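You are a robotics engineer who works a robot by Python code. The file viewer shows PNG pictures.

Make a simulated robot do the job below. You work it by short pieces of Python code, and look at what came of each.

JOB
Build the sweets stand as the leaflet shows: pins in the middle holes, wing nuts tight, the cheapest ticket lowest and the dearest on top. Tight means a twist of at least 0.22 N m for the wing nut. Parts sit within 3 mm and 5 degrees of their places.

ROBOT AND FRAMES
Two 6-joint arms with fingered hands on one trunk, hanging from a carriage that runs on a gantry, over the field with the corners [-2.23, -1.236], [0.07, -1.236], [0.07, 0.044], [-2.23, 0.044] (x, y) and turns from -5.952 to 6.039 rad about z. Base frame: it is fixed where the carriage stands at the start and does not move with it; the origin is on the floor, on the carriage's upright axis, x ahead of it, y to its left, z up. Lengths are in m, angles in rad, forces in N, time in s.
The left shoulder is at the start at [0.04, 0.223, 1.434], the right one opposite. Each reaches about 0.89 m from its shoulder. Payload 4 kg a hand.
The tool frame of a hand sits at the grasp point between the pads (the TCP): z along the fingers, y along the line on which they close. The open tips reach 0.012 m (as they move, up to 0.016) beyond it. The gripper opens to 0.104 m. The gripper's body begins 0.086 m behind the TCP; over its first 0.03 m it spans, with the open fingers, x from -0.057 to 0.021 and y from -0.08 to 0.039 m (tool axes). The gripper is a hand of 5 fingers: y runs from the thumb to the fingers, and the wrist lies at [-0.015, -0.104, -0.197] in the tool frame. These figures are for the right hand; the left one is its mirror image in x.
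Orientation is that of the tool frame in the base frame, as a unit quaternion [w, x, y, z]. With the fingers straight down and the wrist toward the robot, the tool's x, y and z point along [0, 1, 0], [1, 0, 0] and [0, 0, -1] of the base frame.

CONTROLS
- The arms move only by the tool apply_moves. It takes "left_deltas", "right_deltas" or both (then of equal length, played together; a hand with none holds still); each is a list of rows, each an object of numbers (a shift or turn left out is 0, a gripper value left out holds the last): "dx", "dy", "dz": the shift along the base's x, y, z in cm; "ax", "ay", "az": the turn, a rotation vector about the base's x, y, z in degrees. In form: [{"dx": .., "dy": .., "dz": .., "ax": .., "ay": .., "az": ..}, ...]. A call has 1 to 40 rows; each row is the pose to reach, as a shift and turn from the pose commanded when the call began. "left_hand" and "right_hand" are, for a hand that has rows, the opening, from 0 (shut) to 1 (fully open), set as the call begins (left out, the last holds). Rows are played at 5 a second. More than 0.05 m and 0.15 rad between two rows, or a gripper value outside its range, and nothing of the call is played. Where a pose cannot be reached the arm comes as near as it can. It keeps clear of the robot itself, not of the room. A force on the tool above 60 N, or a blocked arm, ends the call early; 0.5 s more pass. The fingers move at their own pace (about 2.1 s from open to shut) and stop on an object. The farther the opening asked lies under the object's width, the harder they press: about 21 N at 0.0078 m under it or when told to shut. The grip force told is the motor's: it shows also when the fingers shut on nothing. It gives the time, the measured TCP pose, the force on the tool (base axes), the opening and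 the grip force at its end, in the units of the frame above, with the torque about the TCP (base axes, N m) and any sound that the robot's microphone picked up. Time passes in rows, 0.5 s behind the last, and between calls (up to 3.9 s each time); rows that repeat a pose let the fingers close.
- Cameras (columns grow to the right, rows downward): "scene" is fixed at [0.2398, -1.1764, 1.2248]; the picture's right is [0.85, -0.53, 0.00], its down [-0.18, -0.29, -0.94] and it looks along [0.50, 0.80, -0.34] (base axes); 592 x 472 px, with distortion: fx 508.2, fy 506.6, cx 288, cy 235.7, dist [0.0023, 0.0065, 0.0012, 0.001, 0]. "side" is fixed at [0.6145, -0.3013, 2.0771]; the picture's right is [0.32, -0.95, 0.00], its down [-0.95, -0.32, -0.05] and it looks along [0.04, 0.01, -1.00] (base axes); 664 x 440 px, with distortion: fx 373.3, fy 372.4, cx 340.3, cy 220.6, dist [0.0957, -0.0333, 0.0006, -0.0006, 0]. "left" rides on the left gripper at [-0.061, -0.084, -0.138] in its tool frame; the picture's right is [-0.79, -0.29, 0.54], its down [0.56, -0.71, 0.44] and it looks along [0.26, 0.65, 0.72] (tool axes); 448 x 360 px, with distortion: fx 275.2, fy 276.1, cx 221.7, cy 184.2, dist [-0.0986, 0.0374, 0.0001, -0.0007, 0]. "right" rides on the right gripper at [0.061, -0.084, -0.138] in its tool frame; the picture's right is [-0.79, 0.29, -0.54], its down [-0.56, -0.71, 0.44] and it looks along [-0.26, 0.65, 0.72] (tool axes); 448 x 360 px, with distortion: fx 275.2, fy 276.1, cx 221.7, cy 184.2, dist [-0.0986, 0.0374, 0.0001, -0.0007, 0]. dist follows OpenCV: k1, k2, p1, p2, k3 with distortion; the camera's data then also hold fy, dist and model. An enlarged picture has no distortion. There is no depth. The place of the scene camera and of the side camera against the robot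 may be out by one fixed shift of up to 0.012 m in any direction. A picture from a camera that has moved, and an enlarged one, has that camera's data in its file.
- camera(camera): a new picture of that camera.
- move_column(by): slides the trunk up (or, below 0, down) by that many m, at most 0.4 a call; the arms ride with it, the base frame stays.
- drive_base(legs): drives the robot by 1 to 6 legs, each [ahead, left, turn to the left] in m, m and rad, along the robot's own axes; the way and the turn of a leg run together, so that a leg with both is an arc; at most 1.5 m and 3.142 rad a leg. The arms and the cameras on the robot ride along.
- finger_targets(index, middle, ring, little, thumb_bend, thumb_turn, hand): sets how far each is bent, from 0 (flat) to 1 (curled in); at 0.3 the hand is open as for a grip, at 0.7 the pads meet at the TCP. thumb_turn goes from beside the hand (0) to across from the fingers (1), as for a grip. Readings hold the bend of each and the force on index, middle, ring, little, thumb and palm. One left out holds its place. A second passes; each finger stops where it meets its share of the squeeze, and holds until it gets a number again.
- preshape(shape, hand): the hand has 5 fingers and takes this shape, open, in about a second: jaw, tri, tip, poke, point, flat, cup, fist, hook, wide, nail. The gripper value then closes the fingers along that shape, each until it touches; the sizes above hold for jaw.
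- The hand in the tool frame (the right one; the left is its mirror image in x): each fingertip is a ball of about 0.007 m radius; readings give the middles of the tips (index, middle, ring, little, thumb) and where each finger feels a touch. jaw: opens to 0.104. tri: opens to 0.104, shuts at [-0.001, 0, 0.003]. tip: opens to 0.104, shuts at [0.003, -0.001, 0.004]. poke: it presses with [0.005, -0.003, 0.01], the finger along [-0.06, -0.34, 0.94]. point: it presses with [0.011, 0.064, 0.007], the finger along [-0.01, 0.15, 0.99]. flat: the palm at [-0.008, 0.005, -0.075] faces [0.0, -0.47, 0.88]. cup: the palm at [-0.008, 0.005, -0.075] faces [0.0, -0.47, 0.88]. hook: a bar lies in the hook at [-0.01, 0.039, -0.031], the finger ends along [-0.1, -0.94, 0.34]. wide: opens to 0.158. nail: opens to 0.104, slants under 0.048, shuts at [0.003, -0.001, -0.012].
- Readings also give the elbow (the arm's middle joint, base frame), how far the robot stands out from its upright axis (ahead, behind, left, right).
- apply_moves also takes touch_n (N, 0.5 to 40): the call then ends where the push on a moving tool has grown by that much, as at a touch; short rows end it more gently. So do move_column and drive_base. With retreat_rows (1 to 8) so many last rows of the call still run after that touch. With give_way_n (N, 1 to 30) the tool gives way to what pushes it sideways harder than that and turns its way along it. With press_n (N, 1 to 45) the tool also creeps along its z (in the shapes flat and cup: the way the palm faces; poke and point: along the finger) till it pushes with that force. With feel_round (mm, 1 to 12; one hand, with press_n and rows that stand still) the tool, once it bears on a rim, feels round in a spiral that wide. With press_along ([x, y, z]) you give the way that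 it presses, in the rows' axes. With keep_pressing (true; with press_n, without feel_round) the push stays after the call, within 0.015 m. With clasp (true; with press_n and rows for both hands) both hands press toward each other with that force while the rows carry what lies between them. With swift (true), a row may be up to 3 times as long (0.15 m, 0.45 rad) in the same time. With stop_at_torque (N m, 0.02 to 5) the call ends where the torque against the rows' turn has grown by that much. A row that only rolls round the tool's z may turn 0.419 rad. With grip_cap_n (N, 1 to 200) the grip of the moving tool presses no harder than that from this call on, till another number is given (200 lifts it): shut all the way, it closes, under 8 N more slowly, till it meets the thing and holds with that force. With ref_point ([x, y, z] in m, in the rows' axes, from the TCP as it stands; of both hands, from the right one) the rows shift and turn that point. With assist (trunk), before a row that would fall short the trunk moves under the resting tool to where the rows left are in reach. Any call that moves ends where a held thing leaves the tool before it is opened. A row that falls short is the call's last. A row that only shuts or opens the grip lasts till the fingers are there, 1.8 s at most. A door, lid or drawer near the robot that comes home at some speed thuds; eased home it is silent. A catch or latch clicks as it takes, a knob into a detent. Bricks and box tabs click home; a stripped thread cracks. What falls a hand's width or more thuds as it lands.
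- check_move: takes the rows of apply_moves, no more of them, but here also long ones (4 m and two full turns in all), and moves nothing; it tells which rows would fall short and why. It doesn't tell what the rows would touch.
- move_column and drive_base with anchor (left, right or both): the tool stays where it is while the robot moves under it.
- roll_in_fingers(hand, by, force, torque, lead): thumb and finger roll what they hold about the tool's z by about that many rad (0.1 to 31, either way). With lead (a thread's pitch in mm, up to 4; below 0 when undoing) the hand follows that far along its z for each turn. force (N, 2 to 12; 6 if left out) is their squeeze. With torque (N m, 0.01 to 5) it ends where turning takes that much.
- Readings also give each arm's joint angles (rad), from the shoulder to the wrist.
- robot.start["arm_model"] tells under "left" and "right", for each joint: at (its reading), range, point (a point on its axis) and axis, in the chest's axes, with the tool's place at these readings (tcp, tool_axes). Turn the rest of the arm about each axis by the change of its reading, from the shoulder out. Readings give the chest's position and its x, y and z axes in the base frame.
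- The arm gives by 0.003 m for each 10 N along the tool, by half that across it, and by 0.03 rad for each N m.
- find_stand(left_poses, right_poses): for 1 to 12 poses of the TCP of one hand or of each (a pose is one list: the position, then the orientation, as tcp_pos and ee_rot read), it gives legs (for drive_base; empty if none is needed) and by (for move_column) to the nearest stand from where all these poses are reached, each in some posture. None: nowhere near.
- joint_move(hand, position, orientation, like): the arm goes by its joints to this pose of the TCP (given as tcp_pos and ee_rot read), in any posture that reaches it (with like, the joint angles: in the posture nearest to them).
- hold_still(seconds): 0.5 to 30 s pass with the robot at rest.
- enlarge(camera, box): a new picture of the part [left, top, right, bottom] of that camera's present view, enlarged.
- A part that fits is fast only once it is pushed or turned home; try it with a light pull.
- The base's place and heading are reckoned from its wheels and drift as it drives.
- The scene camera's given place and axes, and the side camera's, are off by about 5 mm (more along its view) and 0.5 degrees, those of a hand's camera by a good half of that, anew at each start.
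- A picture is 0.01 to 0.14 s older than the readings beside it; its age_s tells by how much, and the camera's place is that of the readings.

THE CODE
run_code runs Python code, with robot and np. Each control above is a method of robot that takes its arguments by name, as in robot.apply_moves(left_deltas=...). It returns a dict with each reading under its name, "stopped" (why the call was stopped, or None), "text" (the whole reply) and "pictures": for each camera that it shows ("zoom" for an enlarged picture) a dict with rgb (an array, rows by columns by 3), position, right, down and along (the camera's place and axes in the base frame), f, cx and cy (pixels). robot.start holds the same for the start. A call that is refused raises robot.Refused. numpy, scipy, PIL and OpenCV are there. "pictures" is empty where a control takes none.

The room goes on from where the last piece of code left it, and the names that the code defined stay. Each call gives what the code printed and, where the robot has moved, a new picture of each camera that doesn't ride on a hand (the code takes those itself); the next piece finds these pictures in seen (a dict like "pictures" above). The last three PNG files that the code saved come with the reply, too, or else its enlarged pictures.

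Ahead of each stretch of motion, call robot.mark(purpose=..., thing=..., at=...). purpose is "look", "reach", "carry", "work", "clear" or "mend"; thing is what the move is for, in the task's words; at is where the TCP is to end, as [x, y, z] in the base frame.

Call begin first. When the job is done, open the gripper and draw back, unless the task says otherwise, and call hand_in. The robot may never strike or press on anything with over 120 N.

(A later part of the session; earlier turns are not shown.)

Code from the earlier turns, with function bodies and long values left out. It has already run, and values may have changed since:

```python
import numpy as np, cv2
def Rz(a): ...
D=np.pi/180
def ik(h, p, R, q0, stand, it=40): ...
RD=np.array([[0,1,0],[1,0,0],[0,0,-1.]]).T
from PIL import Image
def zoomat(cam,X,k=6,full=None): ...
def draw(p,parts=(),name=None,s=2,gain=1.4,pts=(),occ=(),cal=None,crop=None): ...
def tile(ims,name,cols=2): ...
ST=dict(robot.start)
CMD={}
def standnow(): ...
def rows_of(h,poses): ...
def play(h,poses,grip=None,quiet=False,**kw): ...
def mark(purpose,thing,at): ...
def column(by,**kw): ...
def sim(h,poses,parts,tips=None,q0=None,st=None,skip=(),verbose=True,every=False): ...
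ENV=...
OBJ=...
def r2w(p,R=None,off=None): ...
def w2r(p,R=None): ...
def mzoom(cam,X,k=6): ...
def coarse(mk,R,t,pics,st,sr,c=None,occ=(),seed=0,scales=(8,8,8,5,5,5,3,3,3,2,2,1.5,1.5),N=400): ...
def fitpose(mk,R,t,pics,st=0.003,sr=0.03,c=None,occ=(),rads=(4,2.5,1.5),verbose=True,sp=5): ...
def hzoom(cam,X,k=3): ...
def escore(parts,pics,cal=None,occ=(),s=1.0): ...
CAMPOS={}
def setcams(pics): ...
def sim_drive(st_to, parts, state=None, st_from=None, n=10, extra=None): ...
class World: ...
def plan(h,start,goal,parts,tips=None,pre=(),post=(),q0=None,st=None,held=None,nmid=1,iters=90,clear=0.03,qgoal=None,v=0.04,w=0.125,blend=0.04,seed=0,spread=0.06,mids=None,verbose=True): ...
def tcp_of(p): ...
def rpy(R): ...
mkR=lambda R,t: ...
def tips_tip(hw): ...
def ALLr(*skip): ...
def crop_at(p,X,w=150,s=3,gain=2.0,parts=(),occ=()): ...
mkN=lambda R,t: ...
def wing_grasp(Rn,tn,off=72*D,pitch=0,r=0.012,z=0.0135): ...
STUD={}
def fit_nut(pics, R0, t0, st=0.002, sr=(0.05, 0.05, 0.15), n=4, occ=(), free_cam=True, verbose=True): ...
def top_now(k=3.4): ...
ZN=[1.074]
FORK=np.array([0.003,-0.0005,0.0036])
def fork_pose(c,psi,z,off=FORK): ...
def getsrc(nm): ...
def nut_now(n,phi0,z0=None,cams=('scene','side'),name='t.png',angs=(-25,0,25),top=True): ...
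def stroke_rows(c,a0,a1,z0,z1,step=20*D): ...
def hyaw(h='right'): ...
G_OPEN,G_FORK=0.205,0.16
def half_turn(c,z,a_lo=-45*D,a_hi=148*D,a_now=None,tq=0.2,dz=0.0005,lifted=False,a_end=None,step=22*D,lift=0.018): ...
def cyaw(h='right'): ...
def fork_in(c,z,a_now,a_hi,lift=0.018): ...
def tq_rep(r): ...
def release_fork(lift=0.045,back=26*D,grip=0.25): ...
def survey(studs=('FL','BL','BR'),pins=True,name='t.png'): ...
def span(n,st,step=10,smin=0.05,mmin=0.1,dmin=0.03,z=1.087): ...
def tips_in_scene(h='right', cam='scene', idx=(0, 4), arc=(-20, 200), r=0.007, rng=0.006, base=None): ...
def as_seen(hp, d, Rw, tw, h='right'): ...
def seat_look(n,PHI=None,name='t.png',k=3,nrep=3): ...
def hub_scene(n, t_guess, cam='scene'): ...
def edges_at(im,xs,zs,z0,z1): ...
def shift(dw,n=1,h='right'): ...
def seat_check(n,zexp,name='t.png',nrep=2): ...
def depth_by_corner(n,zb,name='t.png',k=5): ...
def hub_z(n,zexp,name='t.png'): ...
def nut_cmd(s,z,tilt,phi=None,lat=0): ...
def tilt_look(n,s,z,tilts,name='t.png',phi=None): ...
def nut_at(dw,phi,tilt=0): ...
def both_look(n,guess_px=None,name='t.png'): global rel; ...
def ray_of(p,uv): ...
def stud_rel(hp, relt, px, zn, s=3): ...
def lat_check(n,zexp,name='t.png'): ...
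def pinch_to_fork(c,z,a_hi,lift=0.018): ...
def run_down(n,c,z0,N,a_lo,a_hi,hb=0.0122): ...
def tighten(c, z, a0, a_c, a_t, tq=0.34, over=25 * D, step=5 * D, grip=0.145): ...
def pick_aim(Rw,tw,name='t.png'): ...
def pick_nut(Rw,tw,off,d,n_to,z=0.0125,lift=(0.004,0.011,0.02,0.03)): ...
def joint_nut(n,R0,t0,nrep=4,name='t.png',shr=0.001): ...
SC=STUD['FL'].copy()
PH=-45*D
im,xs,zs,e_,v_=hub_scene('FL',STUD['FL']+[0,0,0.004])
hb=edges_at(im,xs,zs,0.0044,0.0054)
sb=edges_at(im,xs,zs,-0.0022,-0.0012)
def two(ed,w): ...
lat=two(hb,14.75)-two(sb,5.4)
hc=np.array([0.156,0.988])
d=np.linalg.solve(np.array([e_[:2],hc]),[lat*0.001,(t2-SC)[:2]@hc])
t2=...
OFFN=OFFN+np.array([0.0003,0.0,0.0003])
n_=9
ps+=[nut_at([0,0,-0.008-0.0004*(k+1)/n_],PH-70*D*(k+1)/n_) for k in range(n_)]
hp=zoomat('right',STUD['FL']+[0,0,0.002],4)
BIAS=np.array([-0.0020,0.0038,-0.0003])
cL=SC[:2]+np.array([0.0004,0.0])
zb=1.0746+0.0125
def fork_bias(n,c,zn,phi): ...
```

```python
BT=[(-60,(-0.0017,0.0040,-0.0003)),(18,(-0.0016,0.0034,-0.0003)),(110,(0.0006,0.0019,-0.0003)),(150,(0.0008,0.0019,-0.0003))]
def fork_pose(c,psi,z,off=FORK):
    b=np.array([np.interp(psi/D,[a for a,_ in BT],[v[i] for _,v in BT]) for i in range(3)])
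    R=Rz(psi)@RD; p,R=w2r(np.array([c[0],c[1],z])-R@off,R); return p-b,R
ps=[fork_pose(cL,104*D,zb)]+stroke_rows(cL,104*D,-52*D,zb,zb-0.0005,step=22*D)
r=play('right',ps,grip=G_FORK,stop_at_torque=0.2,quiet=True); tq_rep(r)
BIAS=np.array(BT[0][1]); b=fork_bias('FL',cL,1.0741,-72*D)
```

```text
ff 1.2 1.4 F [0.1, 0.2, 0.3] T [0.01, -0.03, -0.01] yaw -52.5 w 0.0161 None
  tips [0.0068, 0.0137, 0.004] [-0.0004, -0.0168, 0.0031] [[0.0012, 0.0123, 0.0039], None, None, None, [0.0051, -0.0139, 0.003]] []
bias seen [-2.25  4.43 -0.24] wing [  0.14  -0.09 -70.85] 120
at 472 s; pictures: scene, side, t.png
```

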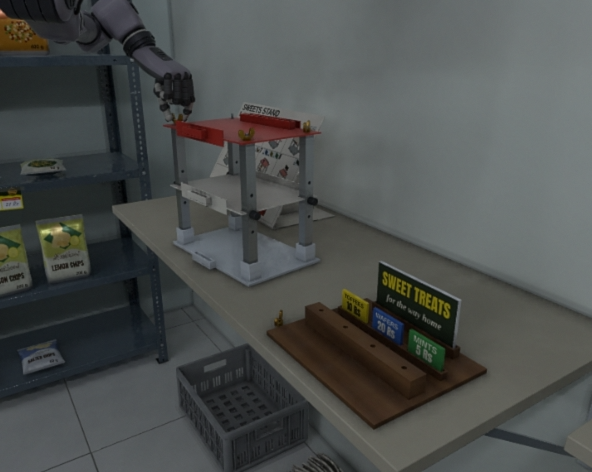

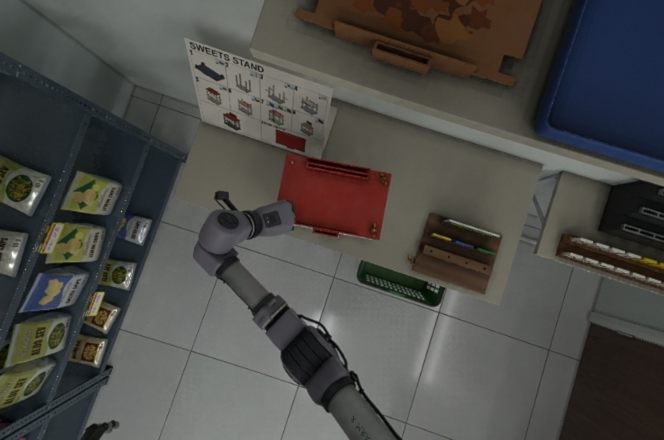

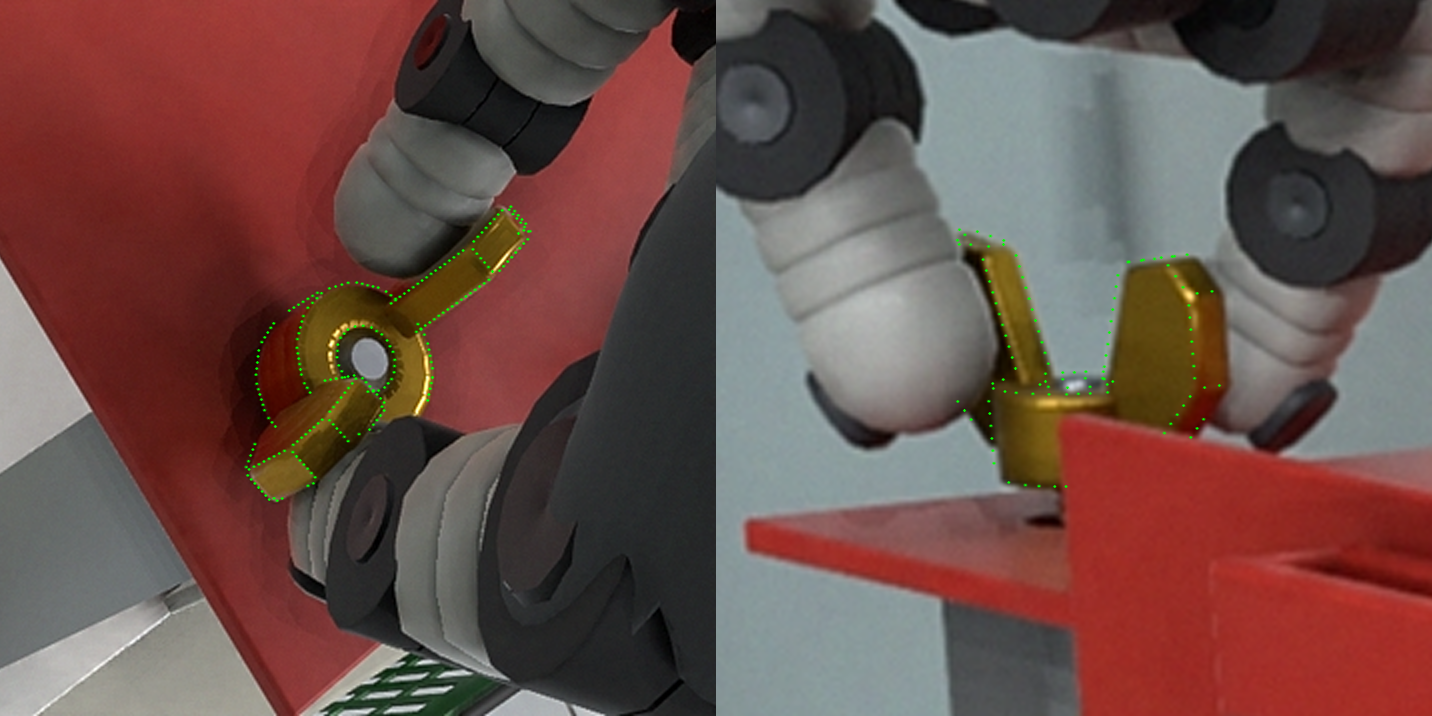

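```python
r,ok,k=run_down('FL',cL,1.0741,7,-52*D,140*D,hb=0.012)
print(k,ok)
Rr,tr=top_now()
b=fork_bias('FL',cL,1.0741-0.0005*(k+1),(hyaw()-16)*D)
```

```text
in: ff 0.0 0.1 F [-0.6, 0.6, -0.4] None
end: ff 1.5 1.3 F [0.2, 0.2, -0.4] T [0.01, 0.01, 0.03] yaw -52.4 None
in: ff 0.1 0.0 F [1.0, -0.1, 0.8] None
end: ff 0.2 2.0 F [-0.7, -0.9, 0.6] T [0.0, 0.02, 0.02] yaw -50.6 stopped in row 10 (right hand): the held thing left the tool; the commanded pose is now the measured one
1 False
shelf off (base frame) mm [-0.5039  0.451 ] z 1.0685 rpy [ 0.04  0.07 -0.26]
bias seen [ 0.73 -0.14 -0.27] wing [ -0.01  -0.   -69.35] 124
at 483 s; pictures: scene, side, t.png
```

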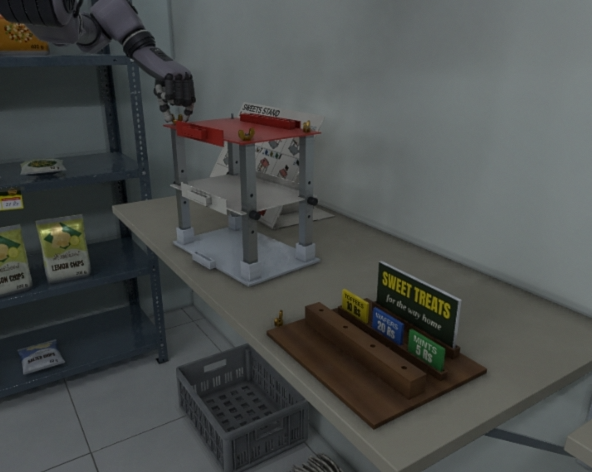

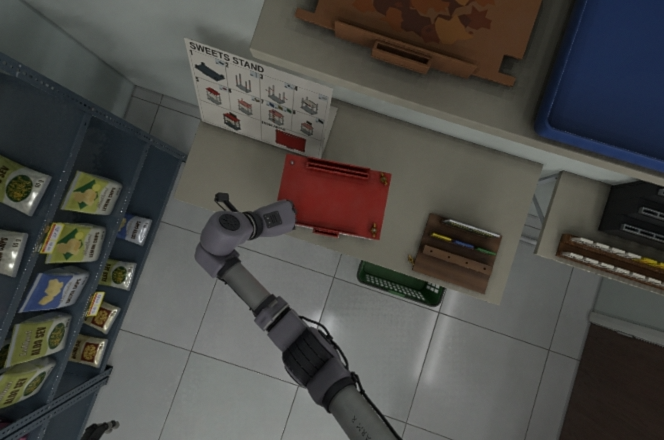

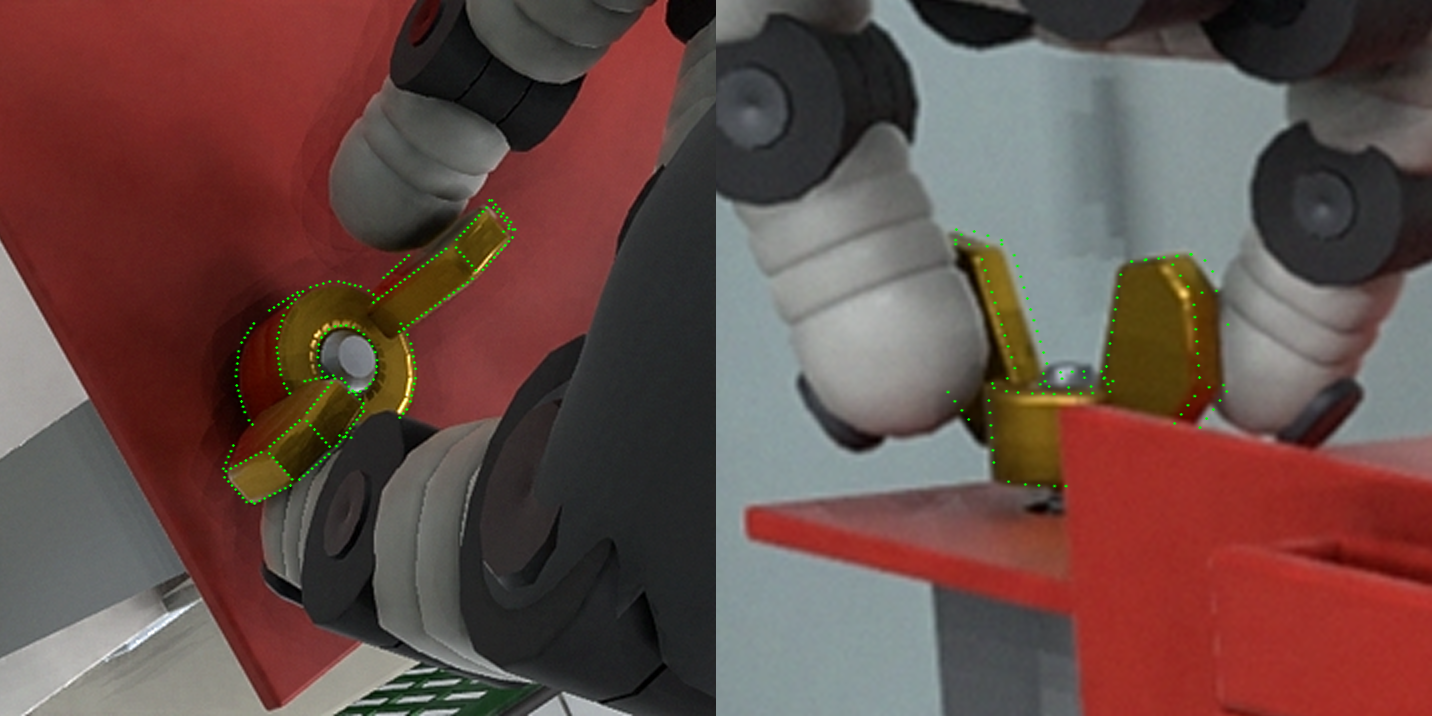

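```python
def bias_at(psi): return np.array([np.interp(psi/D,[a for a,_ in BT],[v[i] for _,v in BT]) for i in range(3)])
def rebias(b):
    global BT
    d=b-bias_at(cyaw()); d[2]=0; BT=[(a,tuple(np.array(v)+d)) for a,v in BT]; print('table shift',(d*1000).round(1))
rebias(b); G_FORK=0.15
def run_down(n,c,z0,N,a_lo,a_hi,hb=0.0122):
    global BIAS
    for k in range(N):
        r,ok=half_turn(c,max(z0-0.0005*k,1.0703)+hb,a_lo=a_lo,a_hi=a_hi,a_now=cyaw(),step=22*D if z0-0.0005*(k+1)>1.0705 else 16*D)
        if not ok: break
    return r,ok,k
r,ok,k=run_down('FL',cL,1.0731,5,-52*D,140*D,hb=0.012)
print(k,ok)
Rr,tr=top_now(); BIAS=bias_at(cyaw())
b=fork_bias('FL',cL,1.0731-0.0005*(k+1),(hyaw()-16)*D); print(BIAS*1000)
```

```text
table shift [ 2.4 -4.1  0. ]
in: ff 0.1 0.1 F [0.1, 0.2, -0.6] None
end: ff 0.3 6.4 F [-0.6, -5.3, 4.1] T [-0.01, 0.03, 0.02] yaw -52.3 None
in: ff 0.0 0.0 F [-0.7, -1.0, -0.3] None
end: ff 0.3 2.3 F [-2.0, -0.2, -0.2] T [-0.01, -0.01, 0.01] yaw -52.1 None
in: ff 0.0 0.1 F [-0.1, 0.0, -0.3] None
end: ff 0.0 1.9 F [-1.9, -2.2, -0.3] T [-0.01, 0.04, 0.04] yaw -50.3 stopped in row 10 (right hand): the held thing left the tool; the commanded pose is now the measured one
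2 False
shelf off (base frame) mm [-0.2417  0.5218] z 1.0685 rpy [ 0.03  0.09 -0.31]
bias seen [-1.04  0.3  -0.28] wing [ -0.05   0.07 -71.03] 113
[ 0.7274 -0.1445 -0.3   ]
at 501 s; pictures: scene, side, t.png
```

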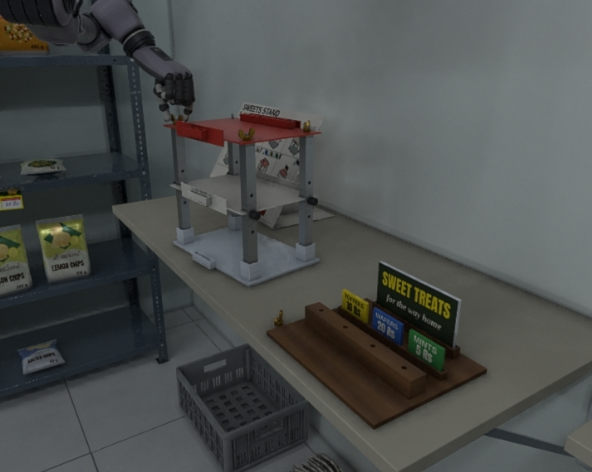

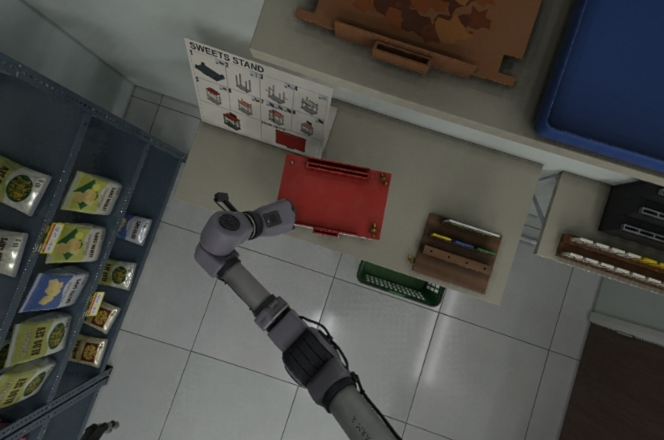

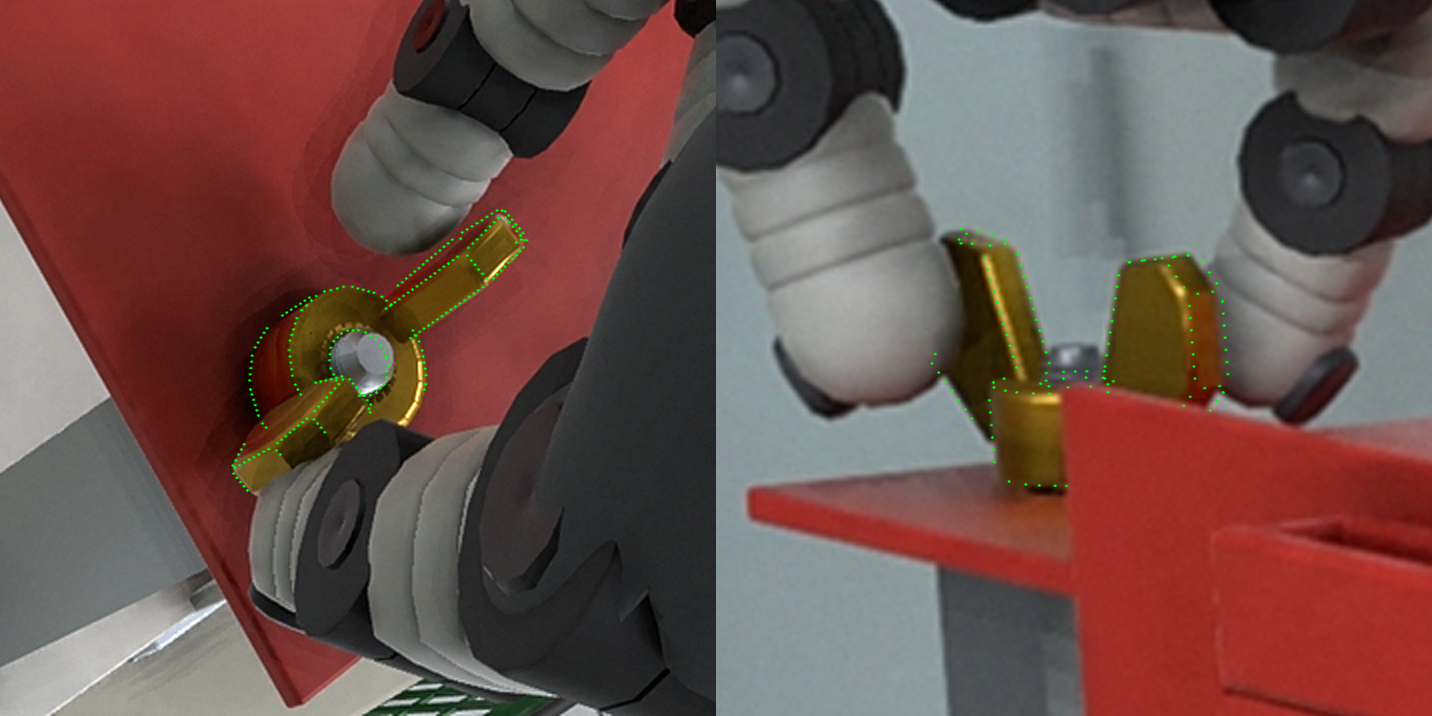

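```python
zn=1.0715; pc,Rc_=r2w(*CMD['right']); zc=(pc+Rc_@FORK)[2]
d0,v,psn=tips_in_scene(arc=(20,160)); print(d0*1000)
bz=(zn+0.0153-0.0003)-zc; print('z bias',bz*1000)
BIAS=np.array([0,0,bz]); b=fork_bias('FL',cL,zn,-71*D)
f=pc+Rc_@FORK+b; print('fork centre off nut',((f-np.r_[cL,zn])*1000).round(1))
Rb,tb=survey(studs=(),pins=False)
```

```text
tips [(np.float64(1.0), np.float64(1.0), np.float64(3.99)), (np.float64(-2.0), np.float64(0.8), np.float64(4.0))] joint -0.4 1.6
[-0.4433 -0.046  -1.5879]
z bias 0.048118043929124
bias seen [-1.2   0.52  0.08] wing [ -0.06   0.08 -72.  ] 108
fork centre off nut [ 0.6  0.3 15. ]
shelf off (base frame) mm [-0.2429  0.5196] z 1.0685 rpy [ 0.03  0.09 -0.31]
base [0.09 0.45 0.01] [ 0.01 -0.01  0.05]
white shelf off (base frame) mm [-0.0653  0.1014] z 0.9404 rpy [ 0.07 -0.02 -0.14]
at 501 s; pictures: t.png
```

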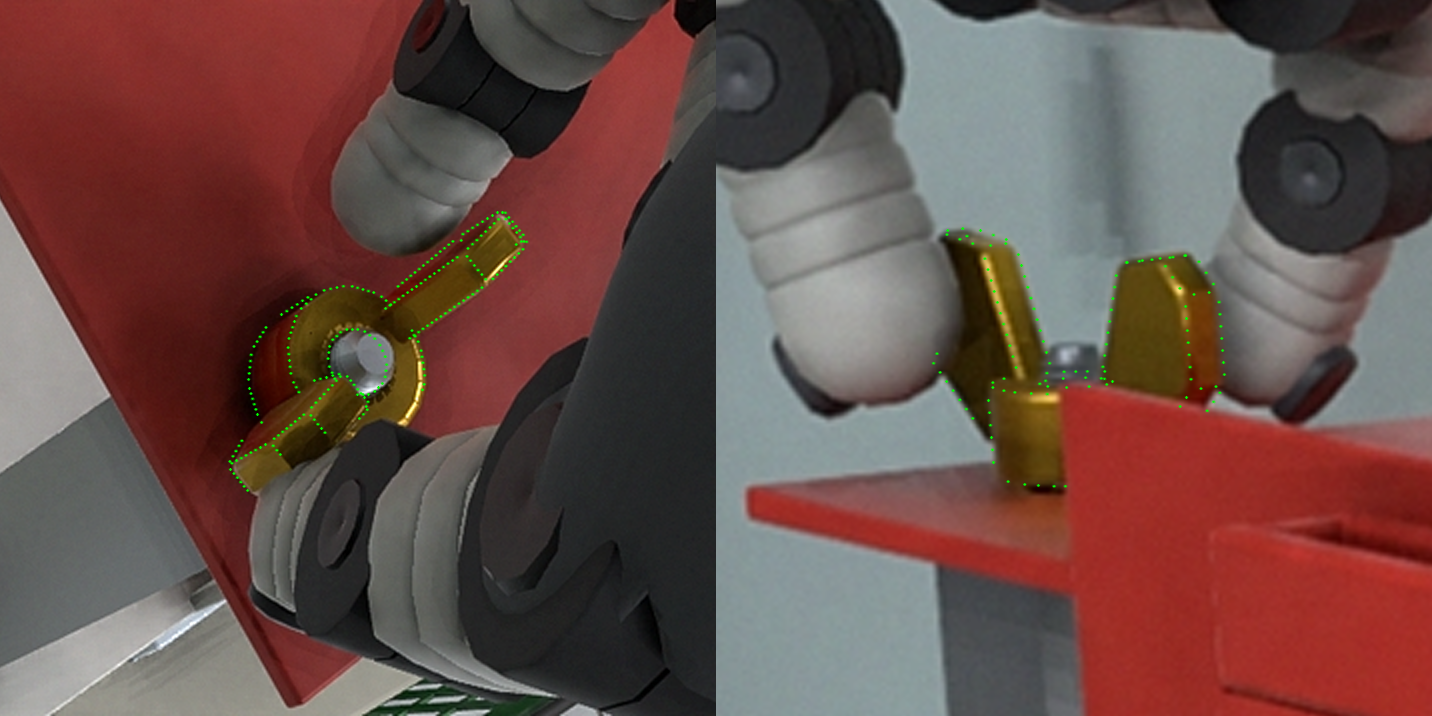

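```python
d=np.array([-0.0004,0.0010,0.0])-bias_at(cyaw()); BT=[(a,tuple(np.array(v)+d)) for a,v in BT]; print(BT)
def run_down(n,c,z0,N,a_lo,a_hi,hb=0.0122):
    for k in range(N):
        z=max(z0-0.0005*k,1.0703)+hb
        r,ok=half_turn(c,z,a_lo=a_lo,a_hi=a_hi,a_now=cyaw(),step=22*D if z0-0.0005*(k+1)>1.0705 else 16*D)
        if r['stopped'] and 'held thing' in r['stopped'] and abs(hyaw()-a_lo/D)<6:
            CMD['right']=fork_pose(c,hyaw()*D,z-0.0005); ok=True
        if not ok: break
    return r,ok,k
G_FORK=0.155
r,ok,k=run_down('FL',cL,1.0715,2,-52*D,140*D,hb=0.012)
print(k,ok)
Rr,tr=top_now(); BIAS=bias_at(cyaw())
b=fork_bias('FL',cL,1.0705,(hyaw()-16)*D); print(BIAS*1000,ST['right_fingertips'][0],ST['right_fingertips'][4])
```

```text
[(-60, (np.float64(-0.0004124850306721731), np.float64(0.001074910184033039), np.float64(0.0))), (18, (np.float64(-0.0003124850306721733), np.float64(0.00047491018403303864), np.float64(0.0))), (110, (np.float64(0.0018875149693278266), np.float64(-0.0010250898159669614), np.float64(0.0))), (150, (np.float64(0.0020875149693278267), np.float64(-0.0010250898159669614), np.float64(0.0)))]
in: ff 0.1 0.1 F [0.3, 0.0, -0.5] None
end: ff 1.4 1.5 F [-0.6, -0.6, 0.3] T [0.01, -0.05, 0.05] yaw -51.8 None
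in: ff 0.0 0.0 F [0.3, 0.3, -0.3] None
end: ff 2.1 3.5 F [-1.3, -0.6, -1.2] T [-0.03, -0.01, 0.09] yaw -51.8 None
1 True
shelf off (base frame) mm [-0.6416  0.456 ] z 1.0683 rpy [ 0.03  0.06 -0.24]
bias seen [-0.03  1.68  0.03] wing [ -0.32   0.   -64.38] 99
[-0.4022  1.0134  0.    ] [0.0067, 0.0125, 0.0037] [-0.0017, -0.0145, 0.003]
at 514 s; pictures: scene, side, t.png
```

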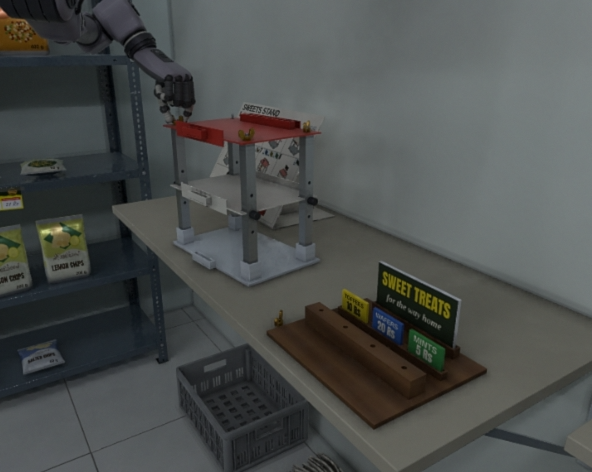

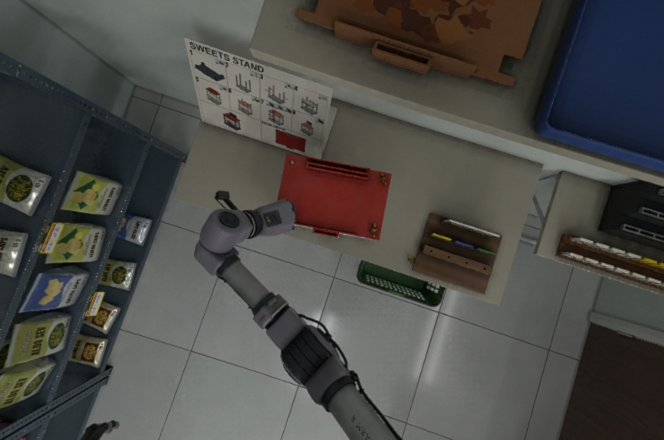

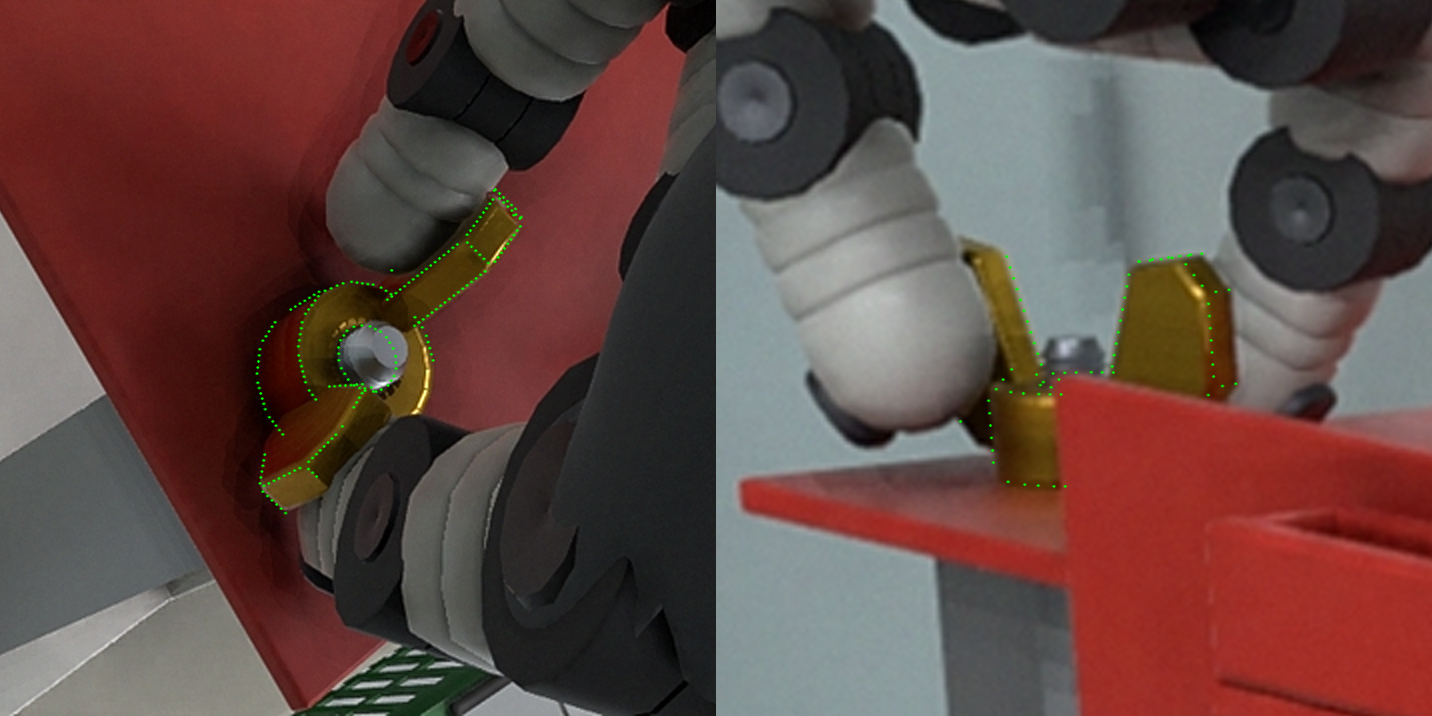

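```python
def tighten(c,z,a0,a_c,a_t,tq=0.42,over=14*D,step=5*D,grip=0.145,shm=0.0028):
    ps=[]; a=a0
    while a>a_t-over:
        a-=step if a<a_t+40*D else 8*D; sh=shm*np.clip((a_c-a)/(a_c-a_t),0,1.15)**1.3
        ps.append(fork_pose(c,a,z,off=FORK-np.array([sh,0.0005,0])))
    r=play('right',ps,grip=grip,stop_at_torque=tq,quiet=True); tq_rep(r); return r
zb=1.0703+0.012
r=fork_in(cL,zb,cyaw(),146*D)
ff=ST['right_finger forces']
if not r['stopped'] and max(ff[0],ff[4])<2.5:
    r=tighten(cL,zb,146*D,132*D,62*D)
    hp=hzoom('right',np.r_[cL,1.08],3); Image.fromarray(np.clip(hp['rgb']*1.8,0,255).astype(np.uint8)).resize((896,720)).save('t2.png')
    Rr,tr=top_now()
```

```text
in: ff 0.0 0.1 F [0.9, 0.1, 1.3] T [0.0, -0.02, 0.01] None
ff 11.8 12.6 F [1.0, -0.9, -0.2] T [0.03, 0.07, 0.39] yaw 43.8 w 0.015 None
  tips [0.0077, 0.0121, 0.0036] [-0.0082, -0.0146, 0.0018] [[0.0019, 0.013, 0.0027], None, None, None, [-0.0027, -0.0181, -0.005]] []
shelf off (base frame) mm [-1.117   0.2253] z 1.0683 rpy [ 0.01  0.01 -0.11]
at 524 s; pictures: scene, side, t2.png
```

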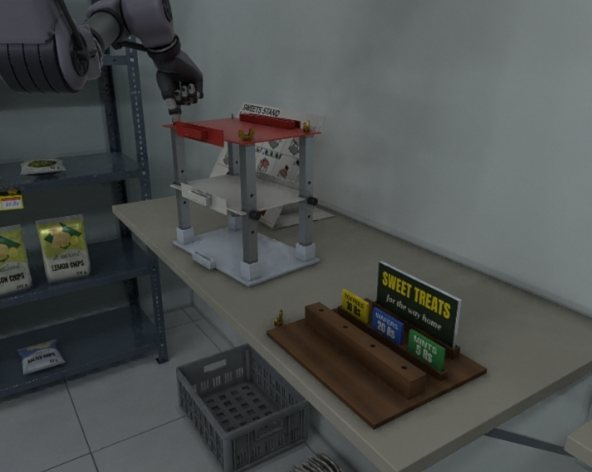

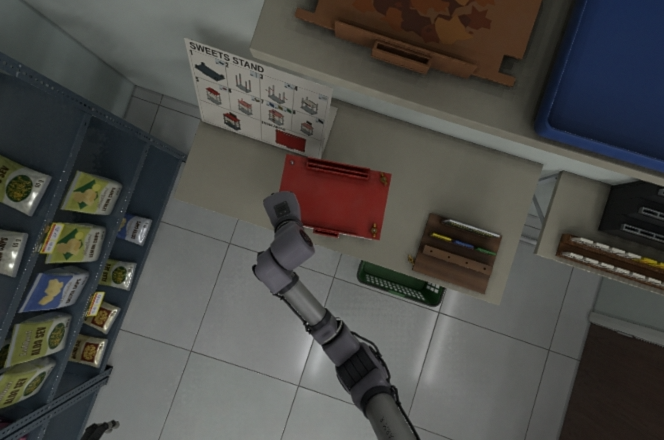

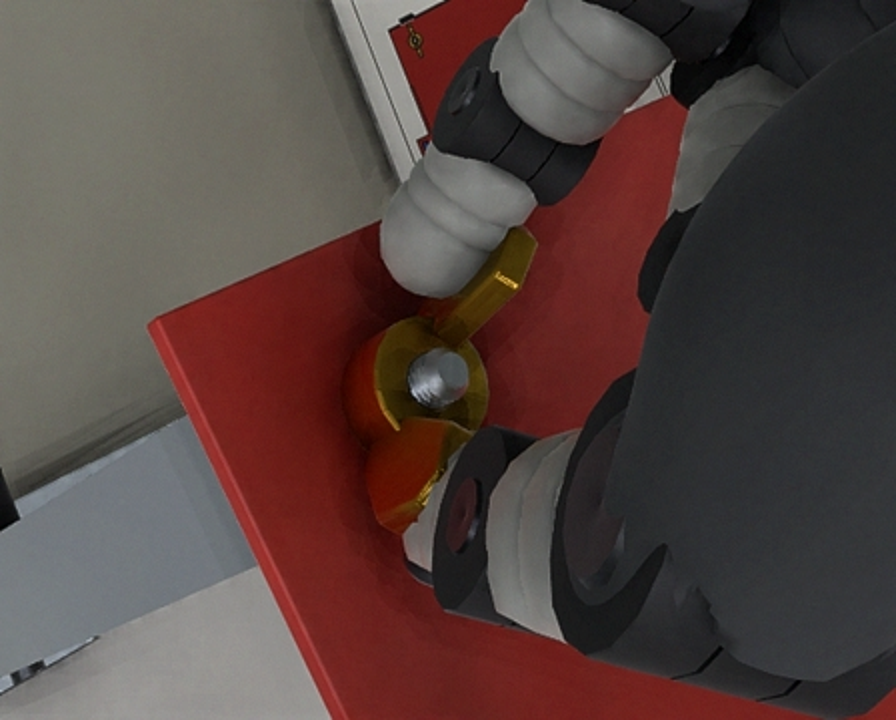

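```python
r=release_fork(grip=0.16)
Rn,tn=nut_now('FL',52*D,z0=1.0702,cams=('scene',),angs=(-10,10),name='t2.png'); OBJ['nut1']=mkN(Rn,tn)
Rr,tr=top_now(); OBJ['red']=mkR(Rr,tr)
Pn=OBJ['nut0']; pics=[mzoom('scene',Pn.t+[0,0,0.01],6),mzoom('side',Pn.t+[0,0,0.01],6)]; CAMPOS.clear(); setcams(pics)
RA,tA,_=fit_nut(pics,Pn.R,Pn.t,st=0.001,sr=(0.005,0.005,0.06),n=2,occ=[OBJ['rack']]); RA=Rz(np.arctan2(RA[1,0],RA[0,0]))
st=standnow(); dz=st[3]-1.485; tp=tips_tip(0.015)
g0=w2r(*wing_grasp(RA,tA,off=66*D,r=0.0138,z=0.0135))
hov=(g0[0]+[0,0,0.028+dz],g0[1]); qg,e=ik('right',*hov,np.array([-0.3,0.8,1.2,1.7,-0.9,-1.6]),st,50); print(qg.round(2))
a=CMD['right']
m1=(np.array([0.585,-0.40,1.12]),Rz(20*D)@a[1])
ps,qe=plan('right',a,hov,ALLr(),tips=tp,qgoal=qg,mids=[m1],post=[(hov[0]+[0,0,0.03],hov[1])],iters=90,v=0.045,w=0.14,spread=0.04)
cm=robot.check_move(right_deltas=rows_of('right',ps)); print(cm['text'][:100])
sim_drive((st[0],st[1],st[2],1.485),ALLr(),state={'right':(qe,tp)})
if 'every row' in cm['text']:
    mark('reach','wing nut',g0[0]); r=play('right',ps)
    if not r['stopped']:
        r=column(-dz); d=pick_aim(RA,tA)
```

```text
t=525.3 right p [ 0.6356 -0.1258  1.1299] err mm [ 3.3 -1.  -1. ] deg [ 0.11 -0.02 -0.09] F [0.5, -0.3, 0.0] T [-0.02, -0.01, 0.0] w 0.0166 g 0.0 ff [0.1, 0.1, 0.0, 0.0, 0.0, 0.0] q [ 0.4   0.13  1.62  0.24 -1.38 -0.18] chest z 1.5286 stopped None
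    {"right joints allow a turn about the tool's z of": [2.618, -1.745]}
shelf off (base frame) mm [-0.8363  0.2785] z 1.0683 rpy [-0.    0.06 -0.12]
nut 79 [ -0.38  -0.35 -11.92] [-0.15  0.19 46.91] z 1.0703 gap to plate -0.09
shelf off (base frame) mm [-0.8352  0.2804] z 1.0683 rpy [-0.    0.05 -0.12]
157 [ 0.6257 -0.5505  0.7992] [-0.   -0.05 41.99]
157 [ 0.6257 -0.5505  0.7992] [-0.03 -0.07 42.  ]
[-0.34  0.82  1.25  1.72 -0.9  -1.62]
plan cost 1.00 rows 15 qual 0.060 dq 0.25 tight 4 (0.03173124291443176, 'red', 'tip') min 0.0317 q [-0.34  0.82  1.25  1.72 -0.9  -1.62] mid [array([ 0.638, -0.435,  1.126])]
every row is in reach
right fingertips at the last pose, as now bent (base frame): [[0.624, -0.523, 
drive left (0.5224, 'goods', 'finger') ends [0.045  0.0333 1.1413]
drive right (0.0197, 'nut0', 'tip') ends [ 0.6351 -0.5343  0.8442]
t=528.8 right p [ 0.6344 -0.533   0.8866] err mm [-0.7  1.3 -1.2] deg [ 0.04 -0.23 -0.16] F [0.4, -0.6, -0.3] T [0.02, -0.01, 0.03] w 0.0166 g 0.0 ff [0.0, 0.0, 0.1, 0.0, 0.0, 0.0] q [-0.33  0.82  1.25  1.71 -0.9  -1.61] chest z 1.5286 stopped None
    {"right joints allow a turn about the tool's z of": [0.698, -1.745]}
stand [ 0.0664 -0.469   1.0031  1.485 ] None
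tips [(np.float64(-0.0), np.float64(0.4), np.float64(3.43)), (np.float64(-0.6), np.float64(-0.6), np.float64(3.46))] joint -0.6 -0.6
107.7 [-0.3 -0.9  0.3]
102.9 [-0.6 -1.3  0.5]
101.9 [-0.1 -0.6  0.1]
91.2 [-0.6 -1.4  1.5]
at 530 s; pictures: scene, side, t2.png, t.png
```

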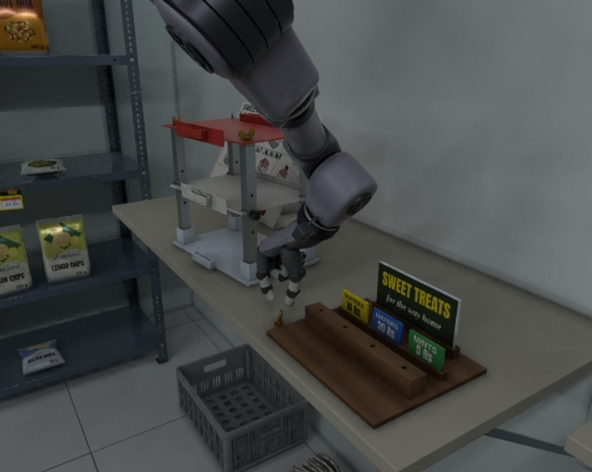

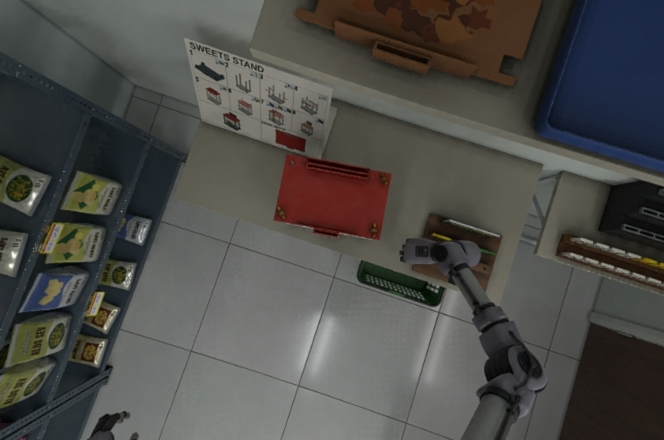

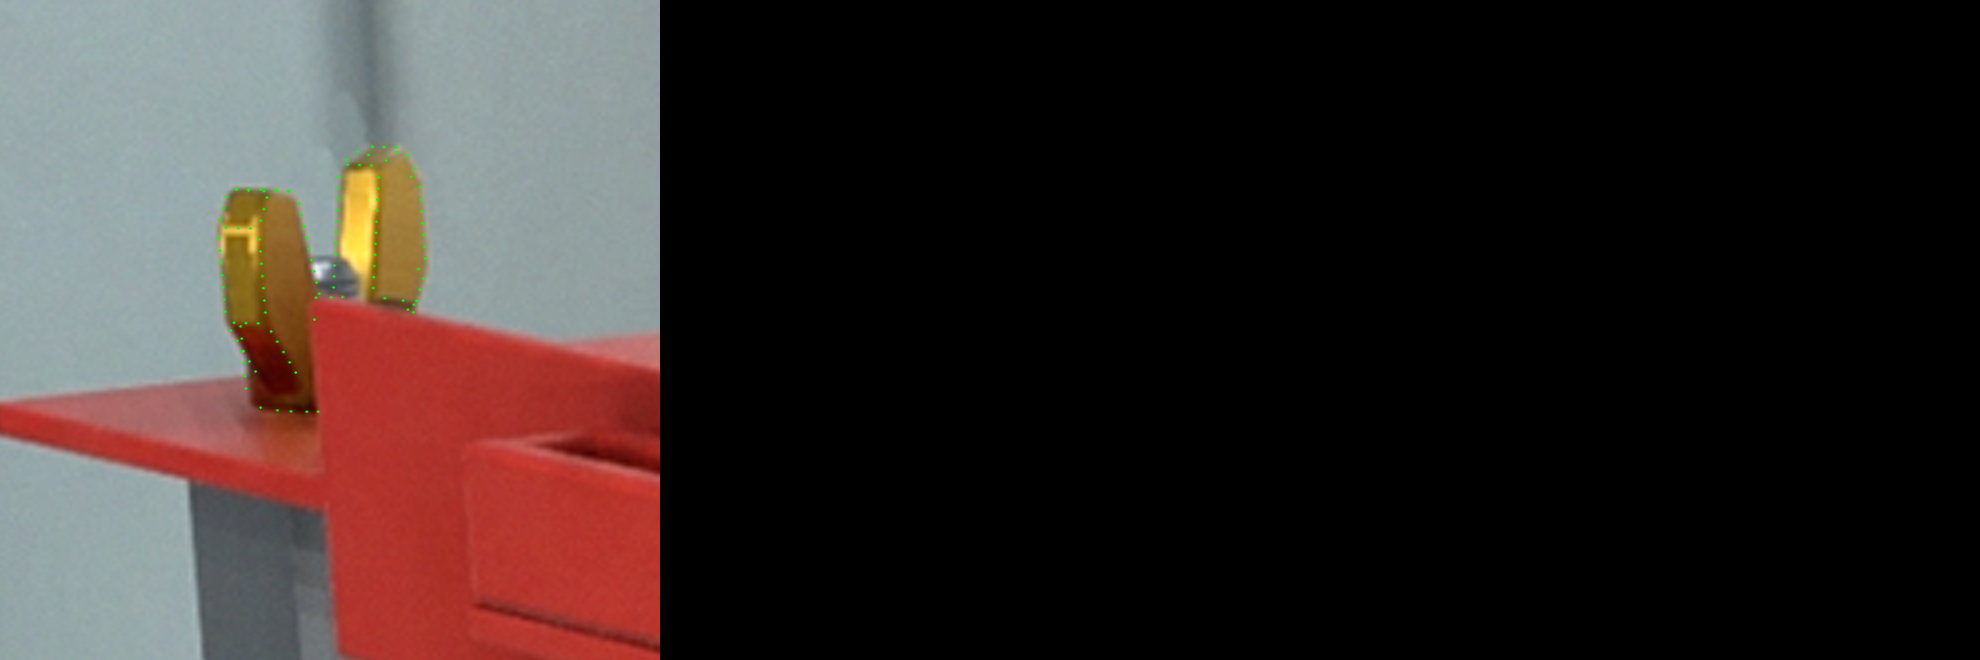

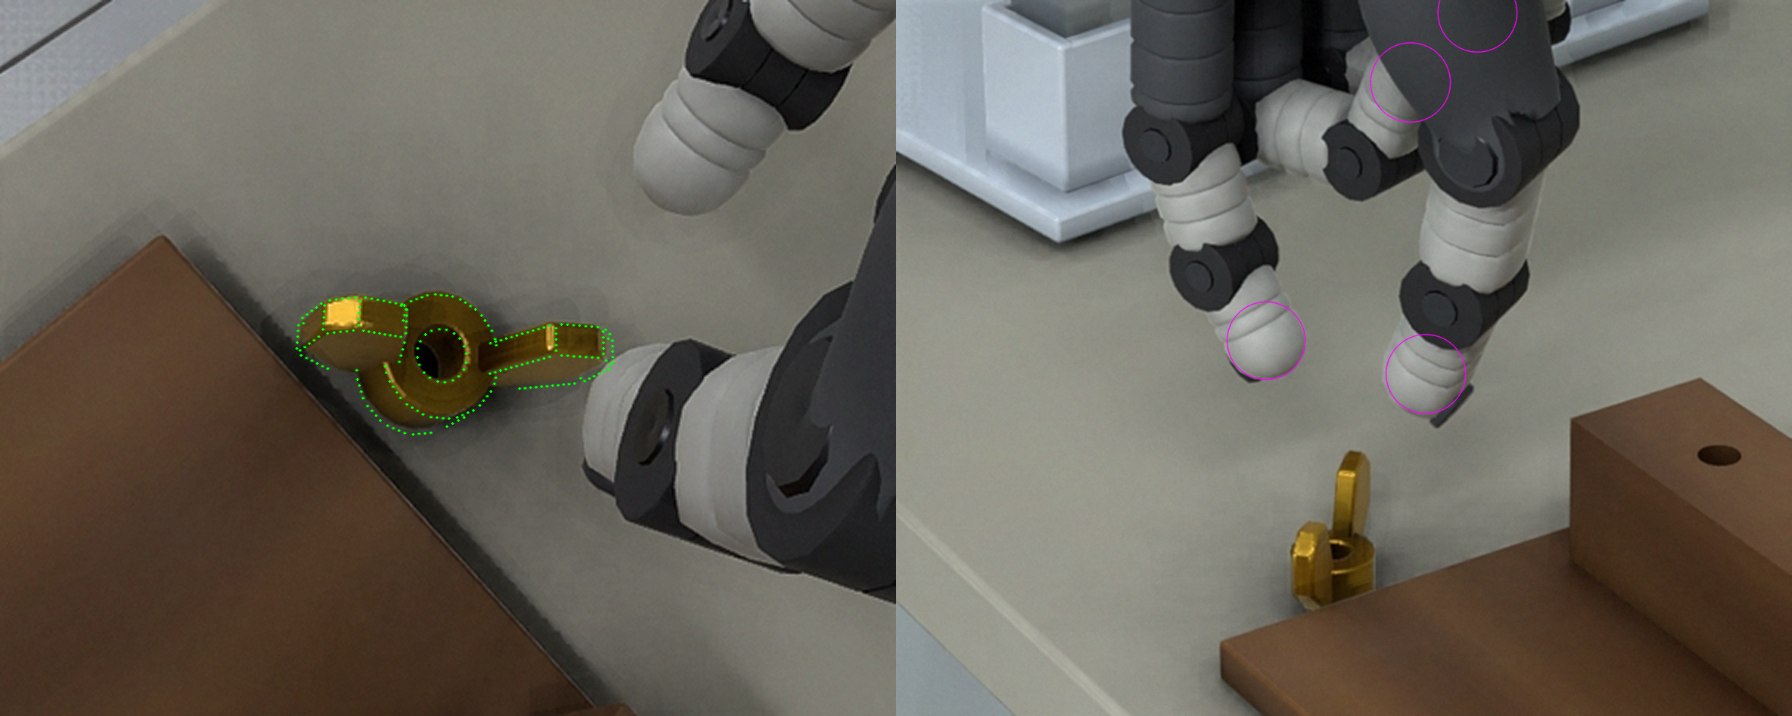

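```python
rel=pick_nut(RA,tA,66,np.array([-0.0003,-0.0009,0.0003]),'BL',z=0.0132); print(rel[1]*1000)
st=standnow(); WA=World(ALLr('nut0'))
print({k:(np.round(v.t,3),np.round(v.B,3).tolist()) for k,v in ENV.items() if 'leaf' in k})
res=[]
for y in (-0.34,-0.30,-0.26,-0.22):
    for yaw in (0.95,1.0,1.1):
        for z in (1.52,1.54,1.56):
            s=span('BL',(0.066,y,yaw,z),step=5)
            if s: res.append((s[0]-s[1],s,(y,yaw,z)))
res.sort(key=lambda a:-a[0]); print(res[:14])
```

```text
t=531.5 right p [ 0.6371 -0.5318  0.8158] err mm [1.7 1.6 0.2] deg [0.11 0.02 0.18] F [0.3, -0.2, -0.2] T [-0.01, -0.01, 0.01] w 0.0166 g 0.0 ff [0.0, 0.0, 0.0, 0.0, 0.1, 0.1] q [-0.22  0.74  1.08  1.67 -0.96 -1.72] chest z 1.4849 stopped None
    {"right joints allow a turn about the tool's z of": [0.698, -1.571]}
[7.4, 0.0, 0.1, 0.1, 7.4, 0.1] [0.0051, 0.0054, 0.0042] [-0.0018, -0.0073, 0.0017] [[0.003, 0.0014, 0.004], None, None, None, [0.0017, -0.0035, 0.0032]]
t=534.3 right p [ 0.6341 -0.5335  0.8459] err mm [-1.3 -0.1  0.3] deg [ 0.02 -0.11  0.18] F [-0.4, -0.3, -0.5] T [-0.03, 0.0, -0.01] w 0.0006 g 7.9 ff [7.5, 0.0, 0.0, 0.0, 7.3, 0.0] q [-0.34  0.83  1.26  1.72 -0.9  -1.61] chest z 1.4849 stopped None
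    {'right_touch': [[0.0031, 0.0007, 0.004], None, None, None, [0.0016, -0.0036, 0.0028]], "right joints allow a turn about the tool's z of": [0.698, -1.745]}
237 [ 0.6274 -0.5509  0.8303] [-3.83  3.45 49.51]
237 [ 0.6275 -0.5508  0.8303] [-3.86  3.47 49.51]
237 [ 0.6274 -0.5509  0.8304] [-3.87  3.4  49.48]
237 [ 0.6274 -0.5508  0.8303] [-3.81  3.47 49.44]
hand true-cmd [ 0.06 -0.91  2.37]
[14.5188 -7.3707 17.5386]
{'leaflet': (array([0.85, 0.  , 0.8 ]), [[[0.0, -0.155, 0.0], [0.005, 0.272, 0.305]]])}
[(217.5, [122.5, -95], (-0.22, 1.0, 1.56)), (211.25, [123.75, -87.5], (-0.26, 0.95, 1.52)), (210.0, [122.5, -87.5], (-0.26, 1.0, 1.54)), (210, [120, -90], (-0.22, 0.95, 1.56)), (207.5, [122.5, -85], (-0.3, 1.1, 1.54)), (207.5, [123.75, -83.75], (-0.26, 1.1, 1.56)), (206.25, [123.75, -82.5], (-0.22, 0.95, 1.54)), (201.25, [118.75, -82.5], (-0.26, 0.95, 1.54)), (200.0, [121.25, -78.75], (-0.3, 1.0, 1.52)), (200.0, [117.5, -82.5], (-0.26, 1.0, 1.56)), (200.0, [127.5, -72.5], (-0.22, 1.0, 1.54)), (198.75, [127.5, -71.25], (-0.26, 1.0, 1.52)), (198.75, [128.75, -70], (-0.22, 0.95, 1.52)), (197.5, [118.75, -78.75], (-0.3, 1.1, 1.56))]
at 534 s; pictures: scene, side, t.png
```

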